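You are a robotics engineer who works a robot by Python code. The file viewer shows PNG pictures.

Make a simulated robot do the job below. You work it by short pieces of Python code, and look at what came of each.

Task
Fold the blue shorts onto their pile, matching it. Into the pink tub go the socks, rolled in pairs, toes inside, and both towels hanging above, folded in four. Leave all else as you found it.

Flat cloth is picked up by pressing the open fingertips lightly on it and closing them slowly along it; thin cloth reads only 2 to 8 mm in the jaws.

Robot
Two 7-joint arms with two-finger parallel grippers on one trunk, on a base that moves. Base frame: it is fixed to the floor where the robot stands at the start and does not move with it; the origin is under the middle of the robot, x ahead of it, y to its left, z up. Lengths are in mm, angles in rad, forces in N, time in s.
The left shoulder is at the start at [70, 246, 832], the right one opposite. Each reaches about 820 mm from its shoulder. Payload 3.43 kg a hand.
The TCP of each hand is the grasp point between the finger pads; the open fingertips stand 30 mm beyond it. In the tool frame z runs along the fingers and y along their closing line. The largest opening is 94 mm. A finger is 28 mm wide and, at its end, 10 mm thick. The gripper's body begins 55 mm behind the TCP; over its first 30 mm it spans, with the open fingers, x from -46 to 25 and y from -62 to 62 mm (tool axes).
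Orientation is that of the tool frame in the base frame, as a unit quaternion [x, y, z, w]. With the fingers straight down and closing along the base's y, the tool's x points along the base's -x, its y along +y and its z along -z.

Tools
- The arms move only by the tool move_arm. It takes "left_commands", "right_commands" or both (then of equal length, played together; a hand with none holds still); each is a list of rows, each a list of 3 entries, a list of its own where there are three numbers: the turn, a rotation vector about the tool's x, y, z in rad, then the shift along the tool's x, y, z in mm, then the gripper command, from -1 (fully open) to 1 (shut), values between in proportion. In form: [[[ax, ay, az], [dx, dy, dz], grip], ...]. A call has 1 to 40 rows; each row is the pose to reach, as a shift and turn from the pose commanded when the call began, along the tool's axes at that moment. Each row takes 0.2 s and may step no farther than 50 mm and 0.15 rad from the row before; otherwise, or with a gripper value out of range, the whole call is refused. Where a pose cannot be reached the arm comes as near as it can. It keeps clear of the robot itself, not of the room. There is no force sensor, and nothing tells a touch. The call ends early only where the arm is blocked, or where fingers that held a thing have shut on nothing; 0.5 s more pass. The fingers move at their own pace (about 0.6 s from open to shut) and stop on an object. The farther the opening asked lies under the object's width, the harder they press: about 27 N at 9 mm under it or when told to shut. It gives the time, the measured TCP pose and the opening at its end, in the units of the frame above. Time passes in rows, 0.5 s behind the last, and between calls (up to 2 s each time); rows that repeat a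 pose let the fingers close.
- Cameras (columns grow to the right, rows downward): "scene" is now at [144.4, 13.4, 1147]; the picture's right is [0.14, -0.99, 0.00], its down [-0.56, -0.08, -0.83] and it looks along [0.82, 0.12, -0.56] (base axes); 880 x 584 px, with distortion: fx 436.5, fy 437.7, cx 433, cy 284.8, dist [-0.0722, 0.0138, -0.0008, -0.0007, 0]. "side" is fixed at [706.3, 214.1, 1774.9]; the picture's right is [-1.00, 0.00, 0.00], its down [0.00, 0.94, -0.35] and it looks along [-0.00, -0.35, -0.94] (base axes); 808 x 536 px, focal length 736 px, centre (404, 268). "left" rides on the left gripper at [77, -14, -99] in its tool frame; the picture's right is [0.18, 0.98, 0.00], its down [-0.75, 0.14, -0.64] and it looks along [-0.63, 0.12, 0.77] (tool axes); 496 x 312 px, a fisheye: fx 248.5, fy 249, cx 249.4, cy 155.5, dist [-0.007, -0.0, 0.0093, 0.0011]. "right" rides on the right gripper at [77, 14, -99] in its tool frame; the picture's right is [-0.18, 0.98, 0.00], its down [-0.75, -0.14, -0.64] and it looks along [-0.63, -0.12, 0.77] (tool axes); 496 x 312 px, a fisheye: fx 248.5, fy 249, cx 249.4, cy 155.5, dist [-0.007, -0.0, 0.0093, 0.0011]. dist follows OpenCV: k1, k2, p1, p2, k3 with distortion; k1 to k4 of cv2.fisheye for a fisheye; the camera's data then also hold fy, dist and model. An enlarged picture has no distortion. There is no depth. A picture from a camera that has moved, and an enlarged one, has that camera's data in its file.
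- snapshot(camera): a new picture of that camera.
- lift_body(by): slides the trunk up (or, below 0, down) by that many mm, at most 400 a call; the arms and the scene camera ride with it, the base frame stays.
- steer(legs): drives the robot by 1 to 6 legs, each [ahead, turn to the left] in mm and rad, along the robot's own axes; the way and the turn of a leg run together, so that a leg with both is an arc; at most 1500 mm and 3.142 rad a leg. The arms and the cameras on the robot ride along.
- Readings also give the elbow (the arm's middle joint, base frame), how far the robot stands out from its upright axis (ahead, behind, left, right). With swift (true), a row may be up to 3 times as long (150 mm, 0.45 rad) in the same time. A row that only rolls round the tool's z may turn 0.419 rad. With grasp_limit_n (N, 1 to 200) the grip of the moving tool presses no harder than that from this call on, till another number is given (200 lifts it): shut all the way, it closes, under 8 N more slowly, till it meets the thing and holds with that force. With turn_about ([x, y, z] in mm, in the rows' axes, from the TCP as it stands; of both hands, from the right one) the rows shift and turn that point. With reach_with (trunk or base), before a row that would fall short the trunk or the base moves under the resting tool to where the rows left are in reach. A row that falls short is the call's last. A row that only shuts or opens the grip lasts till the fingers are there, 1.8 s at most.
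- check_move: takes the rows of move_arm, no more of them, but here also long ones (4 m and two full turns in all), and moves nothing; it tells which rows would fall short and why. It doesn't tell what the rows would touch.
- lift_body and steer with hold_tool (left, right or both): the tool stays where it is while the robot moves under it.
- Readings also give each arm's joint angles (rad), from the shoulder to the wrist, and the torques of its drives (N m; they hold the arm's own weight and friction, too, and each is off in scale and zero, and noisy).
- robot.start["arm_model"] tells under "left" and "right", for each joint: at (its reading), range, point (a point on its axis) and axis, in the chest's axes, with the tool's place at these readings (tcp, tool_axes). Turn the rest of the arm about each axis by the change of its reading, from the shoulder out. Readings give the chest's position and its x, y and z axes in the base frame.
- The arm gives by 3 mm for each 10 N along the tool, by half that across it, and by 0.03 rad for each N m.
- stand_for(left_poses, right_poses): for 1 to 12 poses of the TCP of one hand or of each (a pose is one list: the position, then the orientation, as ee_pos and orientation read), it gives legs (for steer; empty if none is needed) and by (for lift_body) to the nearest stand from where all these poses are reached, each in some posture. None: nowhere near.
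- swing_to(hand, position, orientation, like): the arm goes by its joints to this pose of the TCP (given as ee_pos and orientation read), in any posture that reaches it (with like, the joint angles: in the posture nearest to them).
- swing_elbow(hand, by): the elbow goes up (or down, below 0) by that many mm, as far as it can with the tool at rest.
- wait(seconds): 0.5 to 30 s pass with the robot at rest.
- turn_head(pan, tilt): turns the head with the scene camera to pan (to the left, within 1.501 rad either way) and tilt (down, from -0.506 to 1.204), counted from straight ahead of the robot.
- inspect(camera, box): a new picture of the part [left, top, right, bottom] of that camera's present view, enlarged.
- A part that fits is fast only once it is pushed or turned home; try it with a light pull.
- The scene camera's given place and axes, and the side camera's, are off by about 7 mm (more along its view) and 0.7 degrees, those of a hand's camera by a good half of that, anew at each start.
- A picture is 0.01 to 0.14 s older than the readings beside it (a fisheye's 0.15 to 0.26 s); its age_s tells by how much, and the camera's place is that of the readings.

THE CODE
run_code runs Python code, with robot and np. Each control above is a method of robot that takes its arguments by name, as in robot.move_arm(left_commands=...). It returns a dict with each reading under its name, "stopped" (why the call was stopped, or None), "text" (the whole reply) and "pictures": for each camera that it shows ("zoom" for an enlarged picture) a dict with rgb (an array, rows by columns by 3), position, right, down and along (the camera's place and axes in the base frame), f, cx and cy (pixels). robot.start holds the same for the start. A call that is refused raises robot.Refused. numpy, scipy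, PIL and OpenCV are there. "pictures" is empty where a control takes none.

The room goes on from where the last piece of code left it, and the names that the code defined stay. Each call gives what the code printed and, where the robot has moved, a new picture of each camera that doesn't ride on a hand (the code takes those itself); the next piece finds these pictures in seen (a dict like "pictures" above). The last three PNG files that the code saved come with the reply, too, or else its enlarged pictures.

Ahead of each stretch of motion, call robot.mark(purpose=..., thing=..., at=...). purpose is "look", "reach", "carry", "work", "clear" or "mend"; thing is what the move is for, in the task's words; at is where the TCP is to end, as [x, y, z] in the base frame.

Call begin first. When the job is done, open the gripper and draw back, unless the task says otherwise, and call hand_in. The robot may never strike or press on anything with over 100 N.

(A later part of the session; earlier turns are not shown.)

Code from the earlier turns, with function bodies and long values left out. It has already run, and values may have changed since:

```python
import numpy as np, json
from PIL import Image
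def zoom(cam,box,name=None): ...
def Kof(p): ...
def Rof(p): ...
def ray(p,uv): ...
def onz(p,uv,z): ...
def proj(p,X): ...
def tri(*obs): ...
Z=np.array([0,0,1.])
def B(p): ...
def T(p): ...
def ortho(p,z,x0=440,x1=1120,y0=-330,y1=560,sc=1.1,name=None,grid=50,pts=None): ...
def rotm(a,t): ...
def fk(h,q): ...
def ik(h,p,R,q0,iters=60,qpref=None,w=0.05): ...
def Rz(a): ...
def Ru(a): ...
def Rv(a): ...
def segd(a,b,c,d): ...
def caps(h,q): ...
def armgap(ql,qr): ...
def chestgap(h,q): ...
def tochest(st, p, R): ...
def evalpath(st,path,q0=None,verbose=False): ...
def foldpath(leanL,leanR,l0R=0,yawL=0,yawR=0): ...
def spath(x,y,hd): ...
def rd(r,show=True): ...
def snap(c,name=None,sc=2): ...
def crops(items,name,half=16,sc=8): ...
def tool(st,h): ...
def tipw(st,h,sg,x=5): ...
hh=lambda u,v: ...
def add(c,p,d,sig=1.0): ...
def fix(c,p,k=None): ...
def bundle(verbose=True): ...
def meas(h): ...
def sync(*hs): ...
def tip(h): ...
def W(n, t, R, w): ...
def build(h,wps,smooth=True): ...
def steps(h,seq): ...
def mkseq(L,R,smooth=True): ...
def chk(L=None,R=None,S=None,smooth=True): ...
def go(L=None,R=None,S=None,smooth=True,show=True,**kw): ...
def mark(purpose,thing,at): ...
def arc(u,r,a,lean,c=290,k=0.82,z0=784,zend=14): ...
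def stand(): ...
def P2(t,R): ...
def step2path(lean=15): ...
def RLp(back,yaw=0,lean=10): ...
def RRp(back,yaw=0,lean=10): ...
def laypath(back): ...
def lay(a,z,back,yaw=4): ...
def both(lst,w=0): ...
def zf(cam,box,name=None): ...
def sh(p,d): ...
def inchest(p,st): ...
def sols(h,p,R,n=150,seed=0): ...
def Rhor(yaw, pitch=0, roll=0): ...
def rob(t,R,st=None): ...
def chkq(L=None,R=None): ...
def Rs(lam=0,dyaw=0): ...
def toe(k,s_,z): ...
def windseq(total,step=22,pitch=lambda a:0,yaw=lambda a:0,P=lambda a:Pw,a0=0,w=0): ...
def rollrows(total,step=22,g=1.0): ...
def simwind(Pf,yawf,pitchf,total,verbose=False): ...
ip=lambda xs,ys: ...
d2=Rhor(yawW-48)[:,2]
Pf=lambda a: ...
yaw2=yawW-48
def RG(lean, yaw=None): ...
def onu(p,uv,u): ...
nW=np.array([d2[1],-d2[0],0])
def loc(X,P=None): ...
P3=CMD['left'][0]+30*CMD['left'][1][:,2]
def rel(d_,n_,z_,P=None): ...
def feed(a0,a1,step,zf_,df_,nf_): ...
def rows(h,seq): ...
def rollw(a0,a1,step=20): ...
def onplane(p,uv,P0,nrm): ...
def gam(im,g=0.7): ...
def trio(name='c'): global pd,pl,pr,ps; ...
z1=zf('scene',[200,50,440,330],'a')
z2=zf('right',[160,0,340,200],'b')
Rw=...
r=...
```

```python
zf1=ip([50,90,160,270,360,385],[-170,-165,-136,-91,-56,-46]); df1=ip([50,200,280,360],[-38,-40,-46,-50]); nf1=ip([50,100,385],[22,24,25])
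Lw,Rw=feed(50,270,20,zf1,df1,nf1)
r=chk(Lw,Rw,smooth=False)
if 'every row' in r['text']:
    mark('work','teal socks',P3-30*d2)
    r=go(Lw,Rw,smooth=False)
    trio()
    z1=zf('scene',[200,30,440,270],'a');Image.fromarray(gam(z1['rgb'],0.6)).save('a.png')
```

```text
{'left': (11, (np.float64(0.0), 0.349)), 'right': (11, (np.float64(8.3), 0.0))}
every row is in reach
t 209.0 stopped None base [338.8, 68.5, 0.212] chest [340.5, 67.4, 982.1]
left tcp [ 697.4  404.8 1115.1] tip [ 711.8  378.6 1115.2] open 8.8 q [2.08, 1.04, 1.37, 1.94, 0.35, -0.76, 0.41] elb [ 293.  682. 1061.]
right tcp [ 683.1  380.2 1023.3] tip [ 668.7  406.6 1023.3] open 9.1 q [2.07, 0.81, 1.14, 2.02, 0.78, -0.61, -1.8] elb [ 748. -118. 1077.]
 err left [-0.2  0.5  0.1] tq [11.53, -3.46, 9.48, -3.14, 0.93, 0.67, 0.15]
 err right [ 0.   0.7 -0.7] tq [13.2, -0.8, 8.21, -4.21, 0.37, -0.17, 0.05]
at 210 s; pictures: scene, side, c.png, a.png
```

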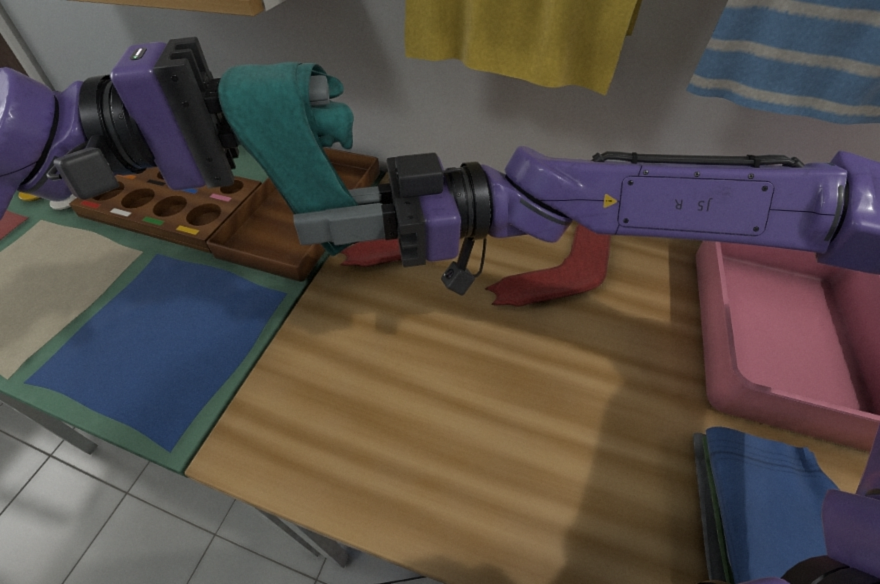

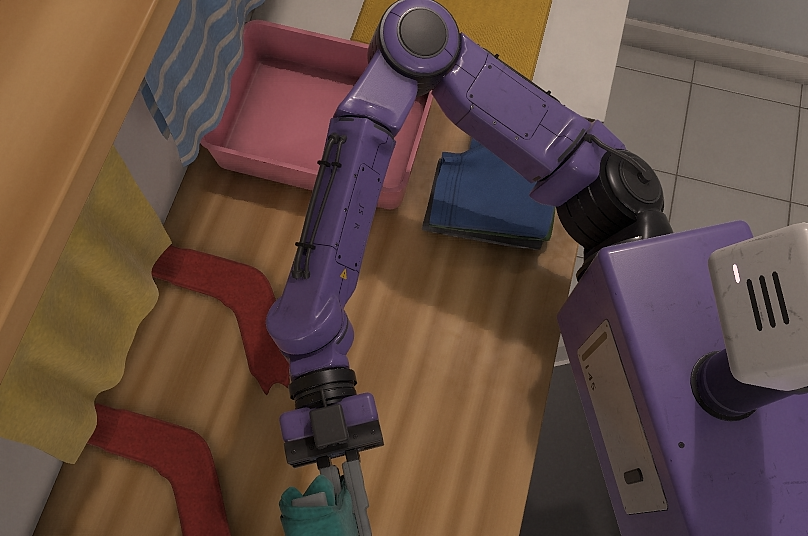

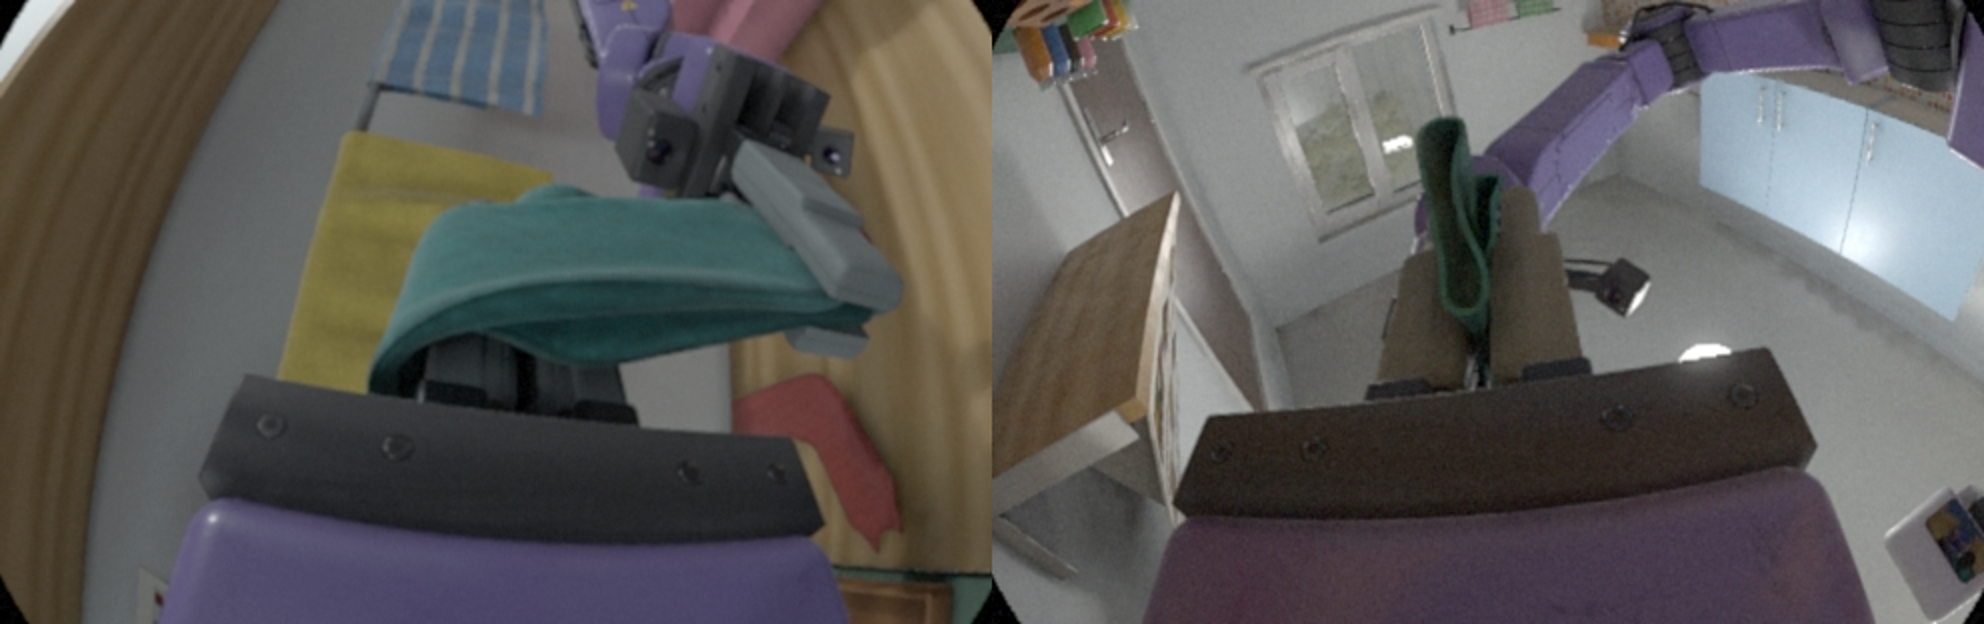

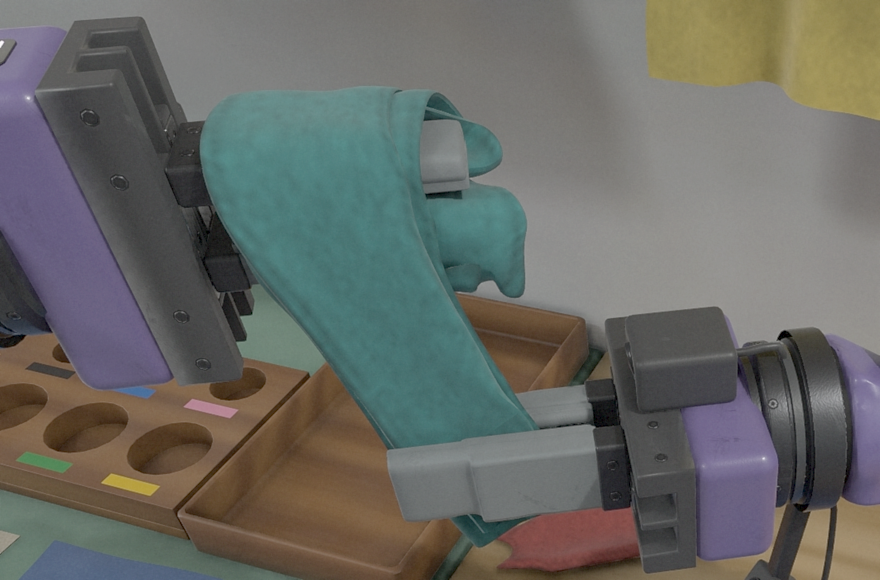

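```python
df1=ip([270,360],[-45.3,-45])
Lw,Rw=feed(270,380,18,zf1,df1,nf1)
r=chk(Lw,Rw,smooth=False)
if 'every row' in r['text']:
    mark('work','teal socks',P3-30*d2)
    r=go(Lw,Rw,smooth=False)
    trio()
    z1=zf('scene',[200,20,440,230],'a');Image.fromarray(gam(z1['rgb'],0.6)).save('a.png')
    z3=zf('side',[230,436,400,536],'b');Image.fromarray(gam(z3['rgb'],0.8)).save('b.png')
```

```text
{'left': (7, (np.float64(0.0), 0.274)), 'right': (7, (np.float64(6.3), 0.0))}
every row is in reach
t 211.7 stopped None base [338.8, 68.5, 0.212] chest [340.4, 67.3, 981.2]
left tcp [ 697.2  404.3 1114.5] tip [ 711.6  377.9 1114.6] open 8.6 q [2.41, 0.96, 0.98, 1.94, 0.71, -0.83, 2.09] elb [ 284.  664. 1109.]
right tcp [ 682.   379.8 1067.2] tip [ 667.5  406.1 1067.2] open 9.1 q [2.18, 0.8, 1.15, 2.0, 0.77, -0.62, -1.67] elb [ 738. -119. 1098.]
 err left [-0.3 -0.  -0.5] tq [12.05, -3.73, 9.9, -5.08, 1.31, 0.41, 0.21]
 err right [-0.9  0.7  0.2] tq [12.11, -0.57, 6.7, -5.0, 0.11, -0.04, 0.09]
at 214 s; pictures: scene, side, c.png, a.png, b.png
```

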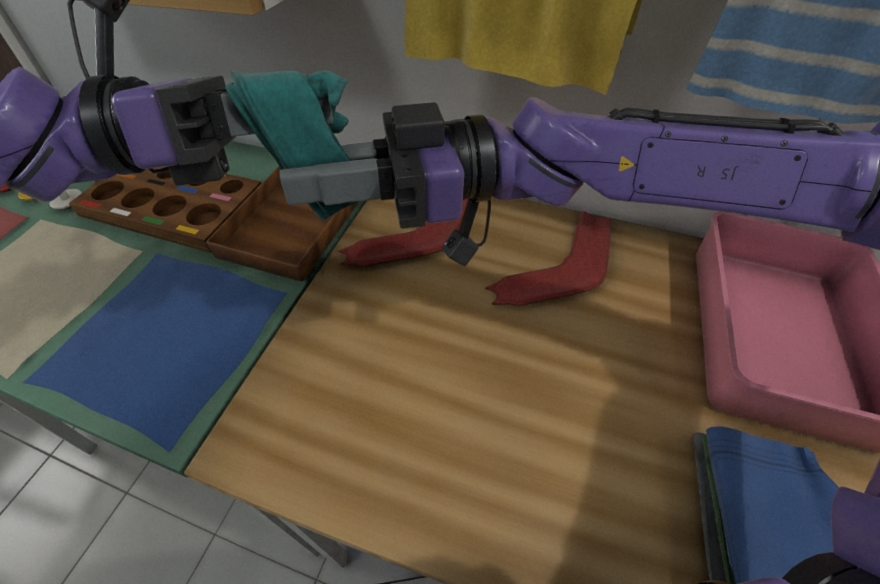

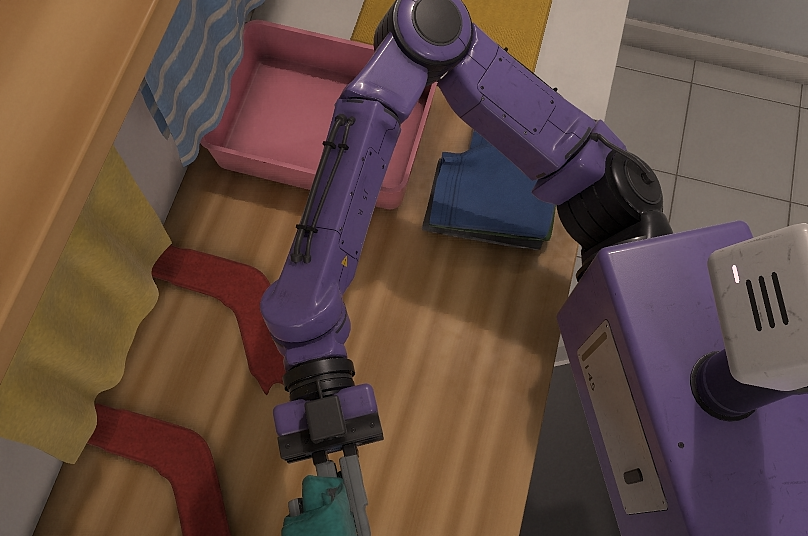

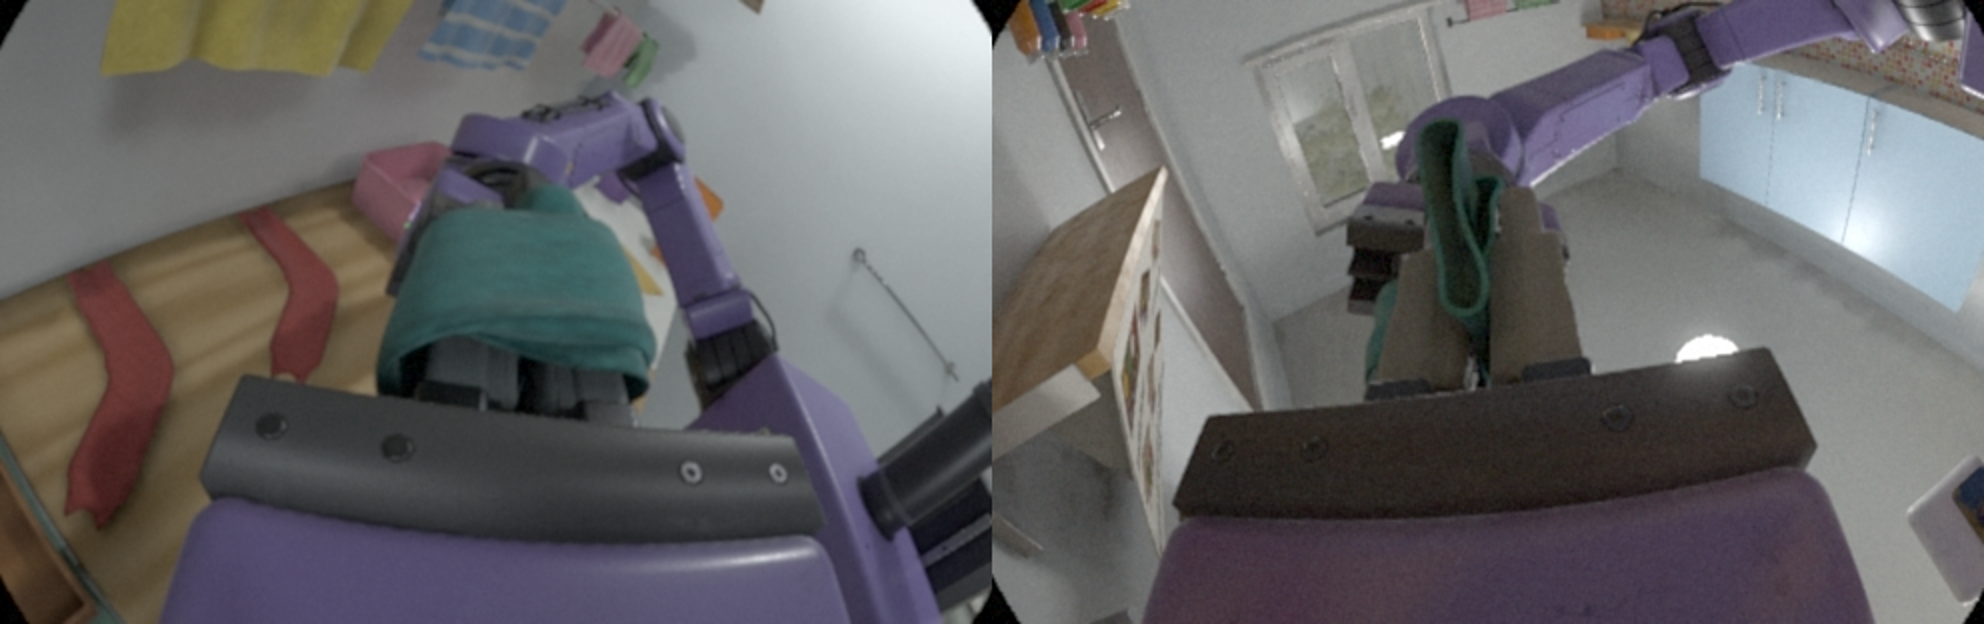

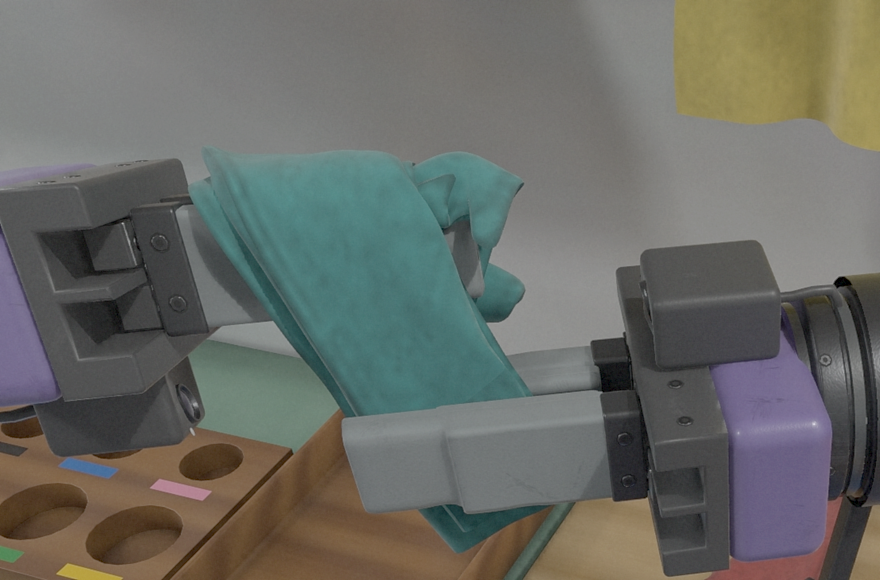

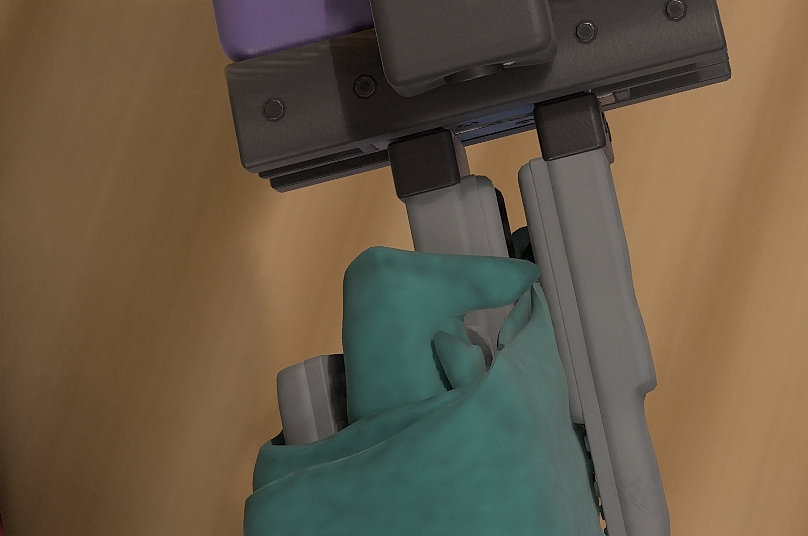

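```python
Lw=[W(2,P3,Rhor(yaw2,0,-380),0),W(2,P3,Rhor(yaw2,0,-380),0)]+rollw(380,438,12)
Rw=[W(2,rel(-45,24,-41),RG(90),0),W(2,rel(-45,24,-41),RG(90),17),W(5,rel(-45,22,-42),RG(90),20)]
r=chk(Lw,Rw,smooth=False)
if 'every row' in r['text']:
    mark('work','teal socks',P3-30*d2)
    r=go(Lw,Rw,smooth=False)
    trio()
    z1=zf('scene',[200,20,440,230],'a');Image.fromarray(gam(z1['rgb'],0.6)).save('a.png')
    z3=zf('side',[230,436,400,536],'b');Image.fromarray(gam(z3['rgb'],0.8)).save('b.png')
```

```text
{'left': (9, (np.float64(0.0), 0.202)), 'right': (9, (np.float64(3.5), 0.0))}
every row is in reach
t 217.6 stopped None base [338.8, 68.5, 0.212] chest [340.4, 67.4, 981.3]
left tcp [ 697.4  404.7 1115.1] tip [ 711.8  378.4 1115.1] open 8.7 q [2.56, 0.89, 0.8, 1.94, 0.9, -0.89, 3.0] elb [ 279.  650. 1137.]
right tcp [ 685.3  380.8 1072.6] tip [ 670.9  407.1 1072.6] open 20.2 q [2.19, 0.79, 1.15, 1.98, 0.77, -0.64, -1.64] elb [ 737. -118. 1101.]
 err left [-0.1  0.5  0.1] tq [10.38, -4.96, 8.15, -4.45, 0.64, 0.14, 0.07]
 err right [-0.2  0.3 -0.4] tq [13.56, -0.05, 8.2, -5.55, 0.48, 0.01, 0.06]
at 218 s; pictures: scene, side, c.png, a.png, b.png
```

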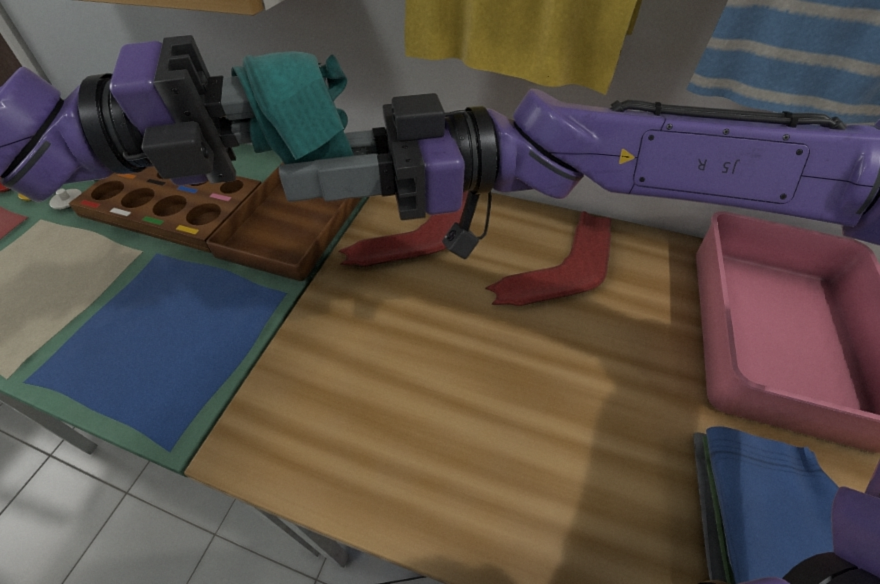

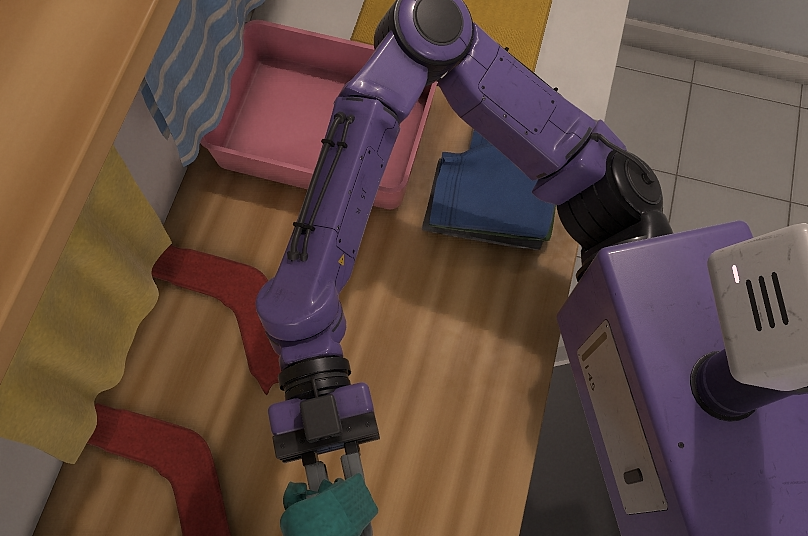

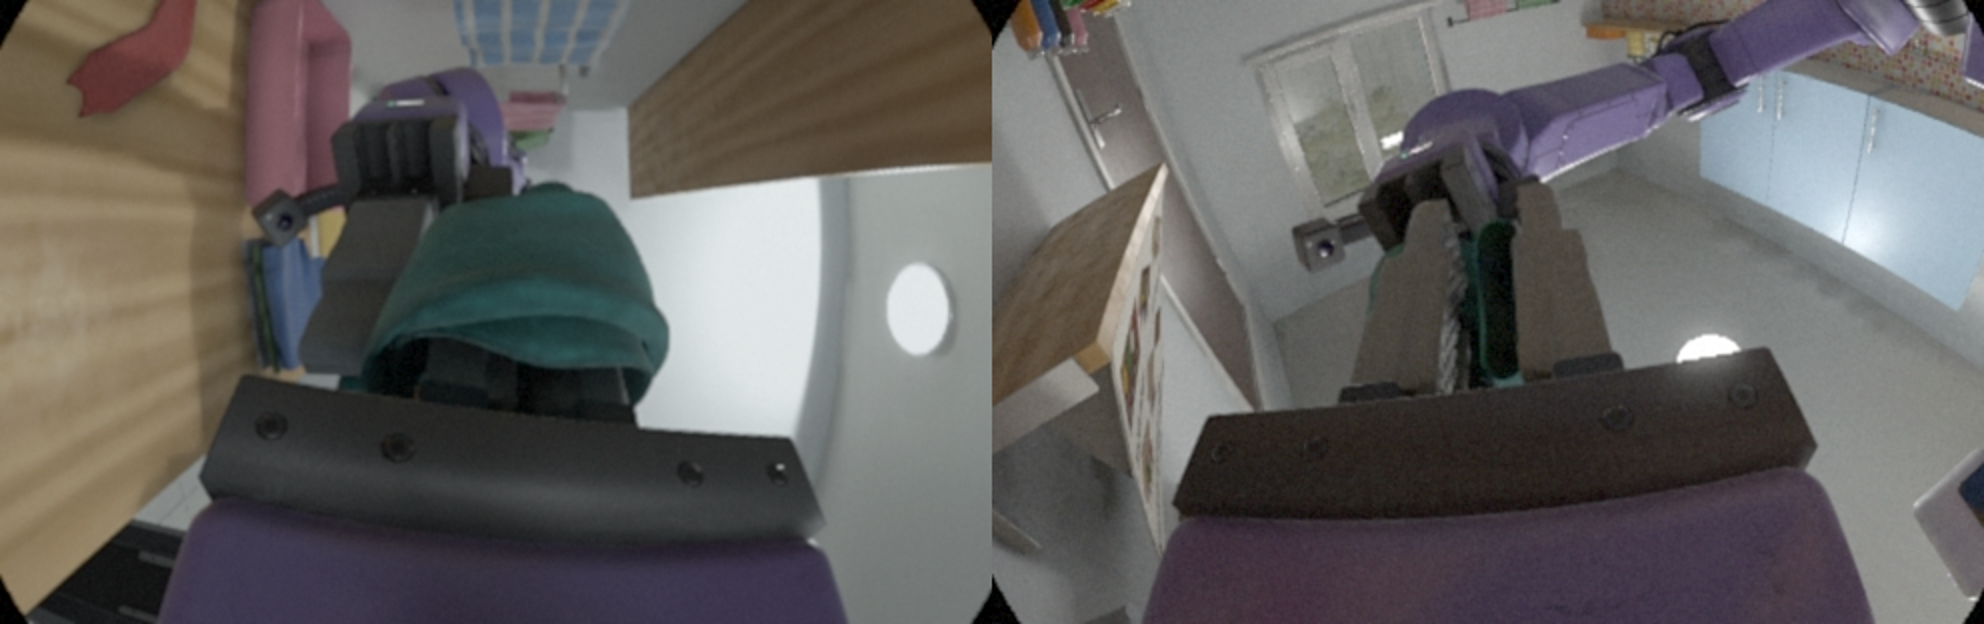

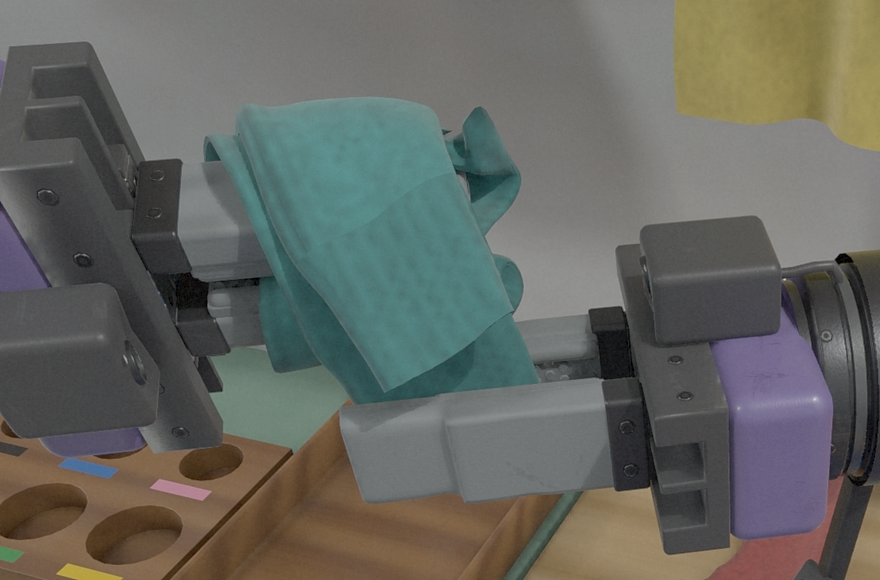

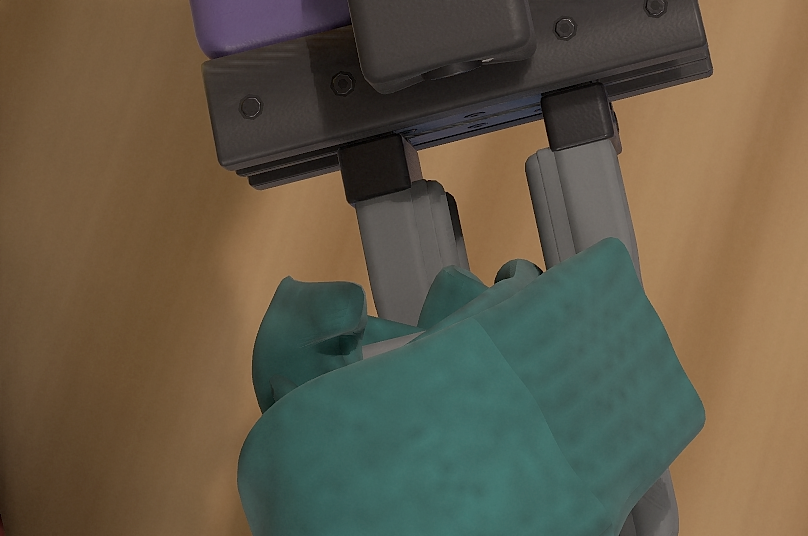

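```python
for nm,a,b in [('cuff -d',(385,389),(705,420)),('cuff +d',(512,313),(622,238)),('toe',(478,107),(288,277)),('rib start +d',(450,175),(473,318))]:
    X,e=tri((z1,a),(z3,b));print(nm,loc(T(X)),e)
print(loc(onplane(z1,np.array([[240,105.],[205,145],[272,370],[530,380]]),tip('left')+nW*15,nW)[0]))
print([loc(x) for x in onplane(z3,np.array([[238,470.],[252,360],[250,530]]),tip('left')+Z*12,Z)])
```

```text
cuff -d [-25.9  51.  -13.7] [0.8, 0.8]
cuff +d [ 8.8 43.9 -0. ] [0.1, 0.1]
toe [ 10.7 -12.3  30. ] [3.4, 3.4]
rib start +d [-1.  16.7 24.7] [0.8, 0.8]
[-47.8  15.   44.4]
[array([-13.9, -29.9,  12. ]), array([  3.6, -23.9,  12. ]), array([-24.1, -29.7,  12. ])]
at 218 s; pictures: none, as the robot has not moved
```

```python
Rw=[W(3,rel(-45,13,-47),RG(88),94),W(5,rel(-30,13,-28),RG(52),94),W(6,rel(-22,12,6),RG(14),94),W(3,rel(-22,-3,6),RG(12),65),W(4,rel(-22,-3,-24),RG(10),65)]
r=chk(None,Rw)
```

```text
{'right': (21, (np.float64(11.3), 0.126))}
every row is in reach
at 218 s; pictures: scene, side
```

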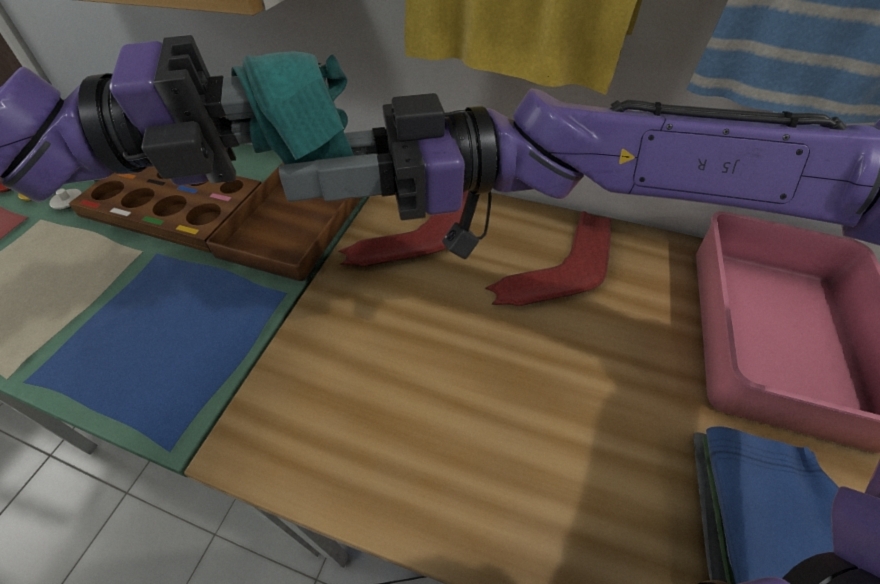

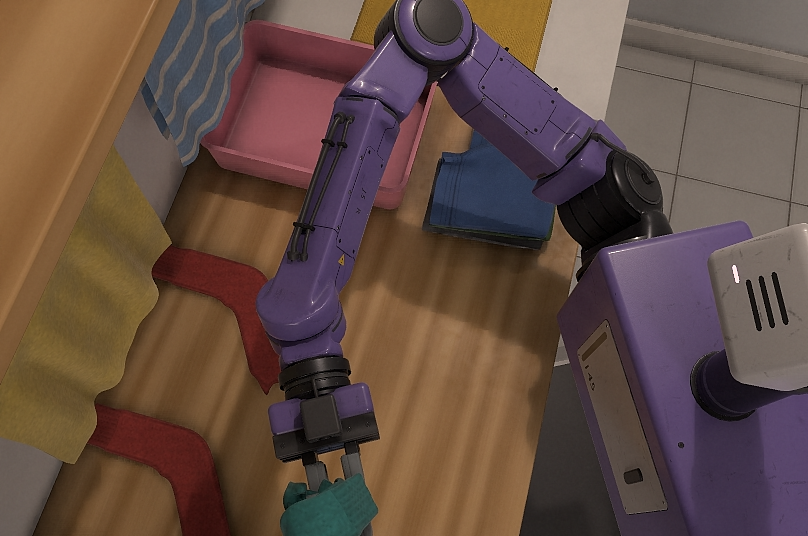

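```python
mark('reach','teal socks',rel(-15,12,35))
r=go(None,Rw[:3])
trio()
z1=zf('scene',[200,20,440,230],'a');Image.fromarray(gam(z1['rgb'],0.6)).save('a.png')
z2=zf('right',[120,20,380,220],'b');Image.fromarray(gam(z2['rgb'],0.7)).resize((992,992)).save('b.png')
```

```text
t 221.8 stopped None base [338.8, 68.5, 0.212] chest [340.4, 67.3, 981.2]
left tcp [ 697.3  404.6 1115. ] tip [ 711.8  378.3 1115. ] open 8.7 q [2.56, 0.89, 0.8, 1.94, 0.9, -0.89, 3.0] elb [ 279.  650. 1136.]
right tcp [ 694.3  385.4 1149.7] tip [ 690.9  391.9 1120.6] open 93.5 q [2.75, -0.03, 0.8, 1.07, 0.56, -1.96, -0.23] elb [ 587.   49. 1241.]
 err right [-0.   0.3 -0.4] tq [12.21, 5.99, 2.16, -9.6, 0.19, 0.12, 0.09]
at 222 s; pictures: scene, side, c.png, a.png, b.png
```

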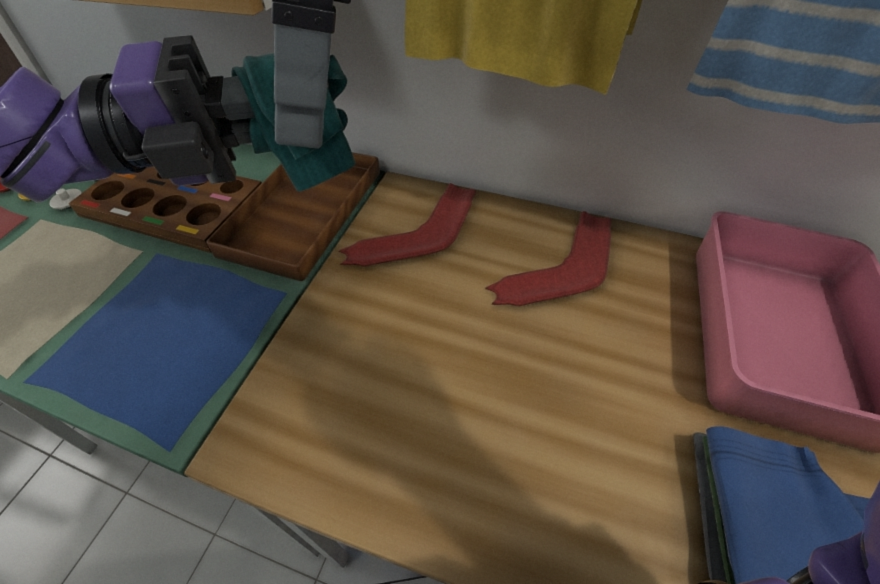

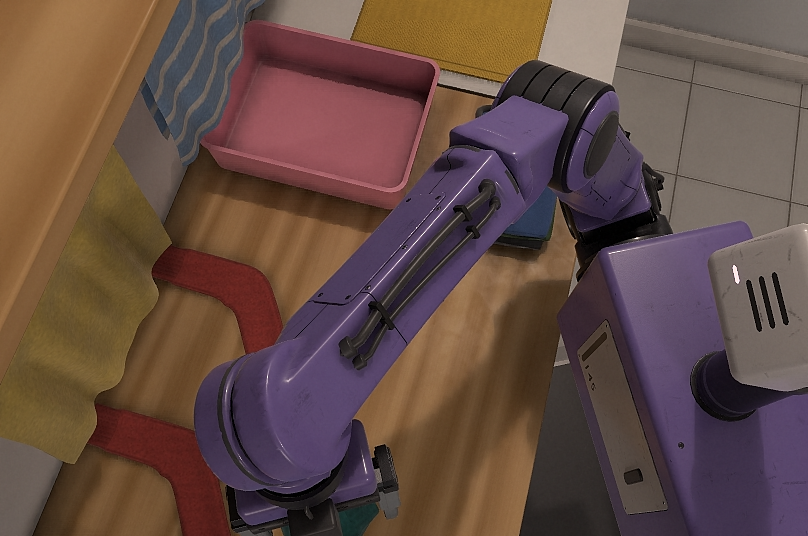

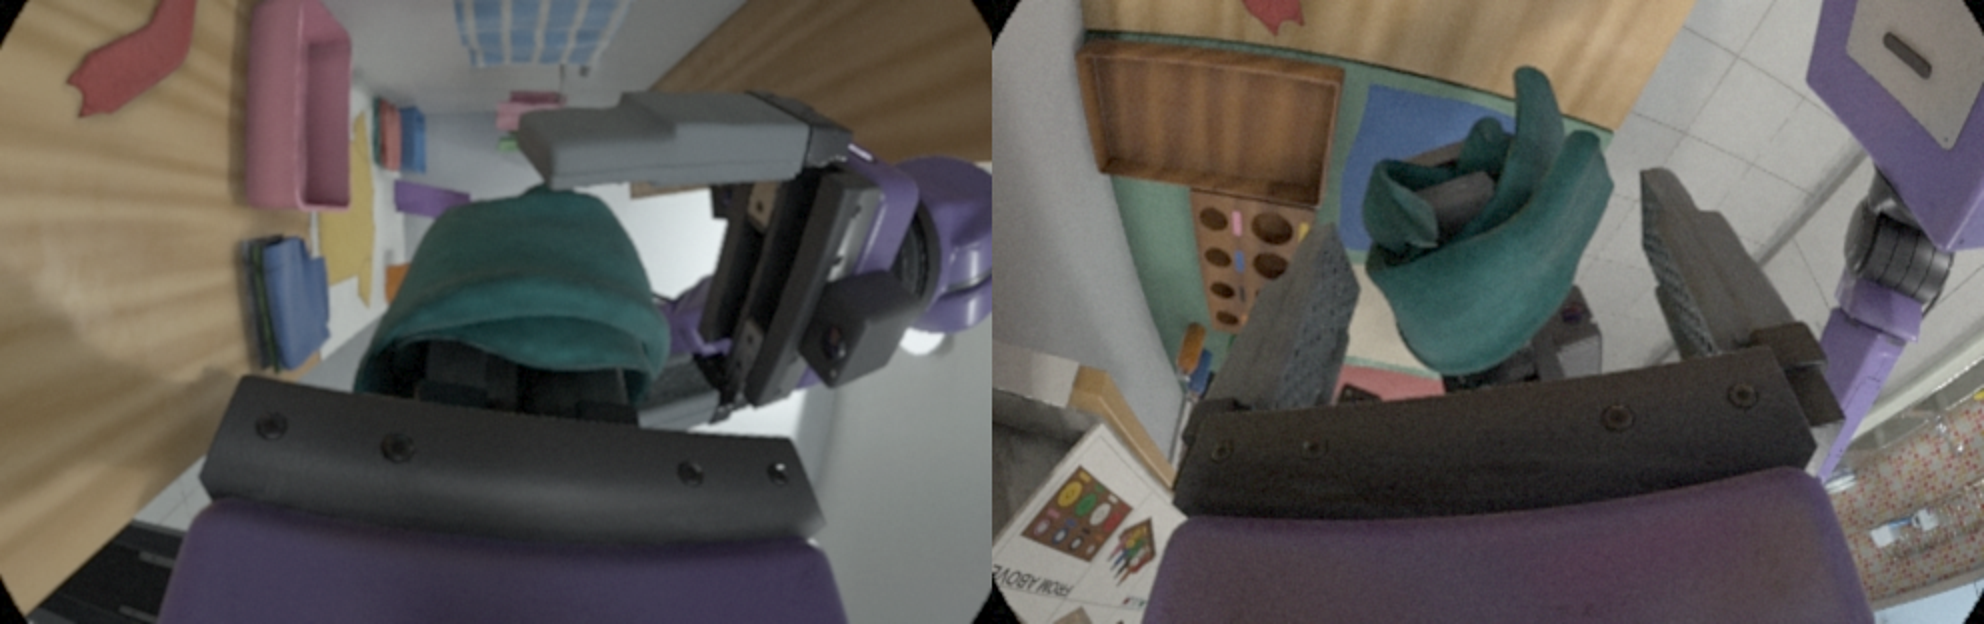

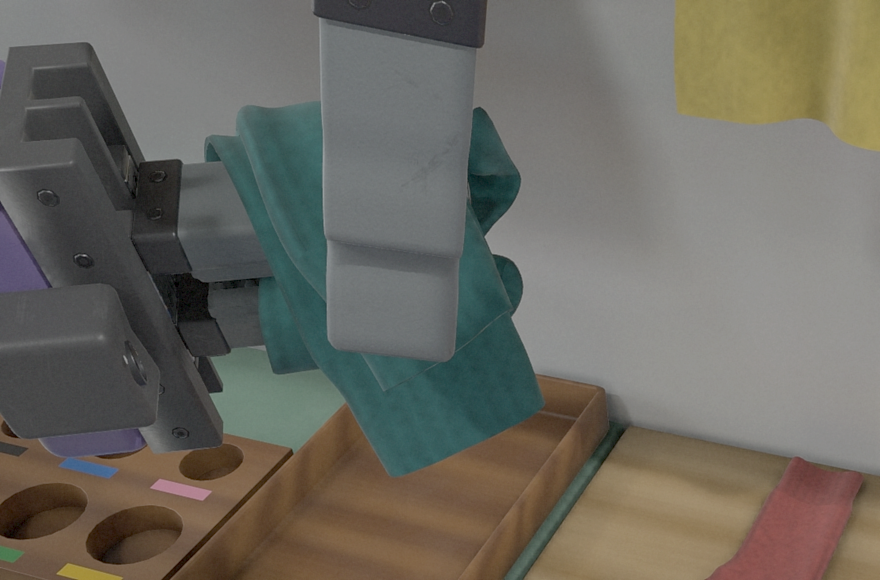

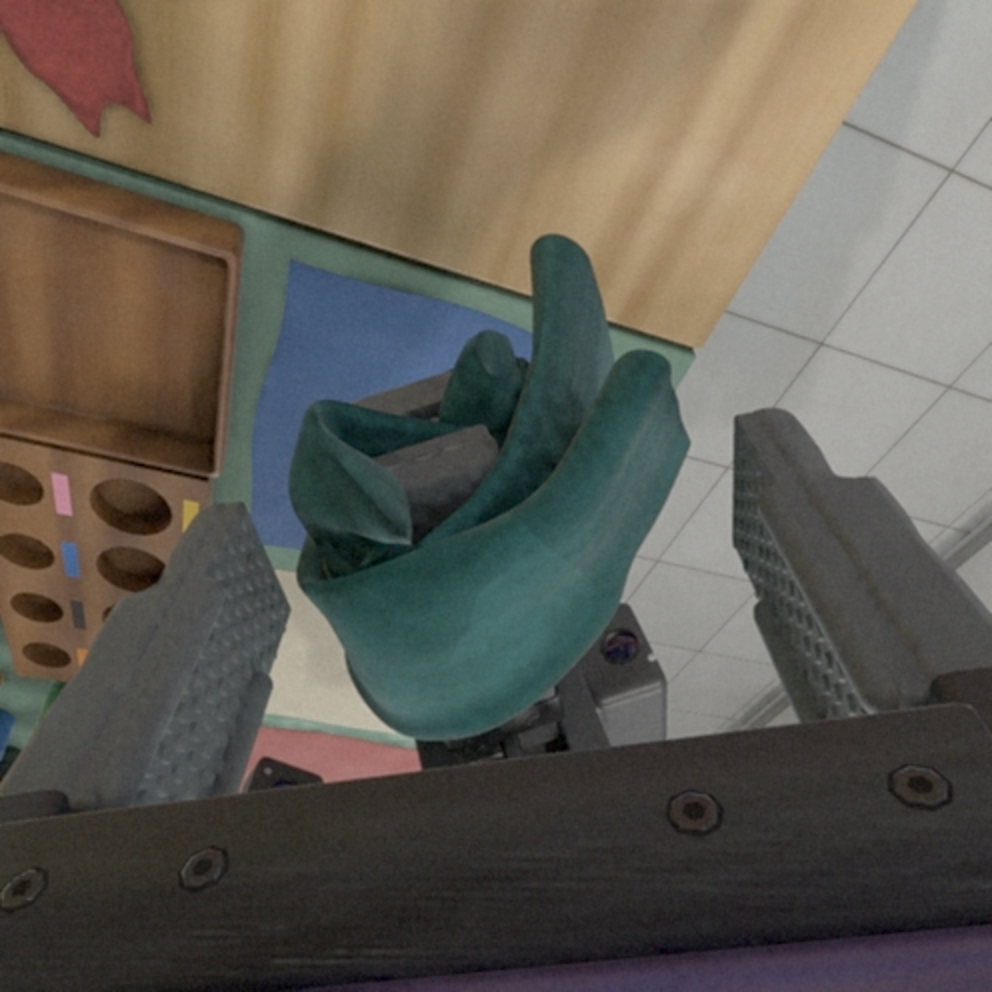

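```python
Rw=[W(3,rel(-22,-5,8),RG(13),62),W(1,rel(-22,-5,6),RG(13),62),W(6,rel(-22,-4,-26),RG(10),62)]
mark('work','teal socks',rel(-17,-4,4))
r=go(None,Rw,smooth=False)
trio()
z1=zf('scene',[200,20,440,230],'a');Image.fromarray(gam(z1['rgb'],0.6)).save('a.png')
z2=zf('right',[120,40,380,240],'b');Image.fromarray(gam(z2['rgb'],0.7)).resize((992,992)).save('b.png')
```

```text
t 224.5 stopped None base [338.8, 68.5, 0.212] chest [340.4, 67.5, 981.3]
left tcp [ 697.4  405.  1114.8] tip [ 711.9  378.8 1114.8] open 8.7 q [2.56, 0.89, 0.8, 1.94, 0.9, -0.89, 3.0] elb [ 279.  650. 1136.]
right tcp [ 707.   395.3 1118.4] tip [ 704.5  400.  1088.9] open 62.9 q [2.71, -0.07, 0.77, 1.07, 0.52, -1.94, -0.26] elb [ 591.   65. 1233.]
 err right [-0.4  0.7 -0.1] tq [12.7, 6.75, 1.57, -9.13, -0.18, 0.21, 0.05]
at 225 s; pictures: scene, side, c.png, a.png, b.png
```

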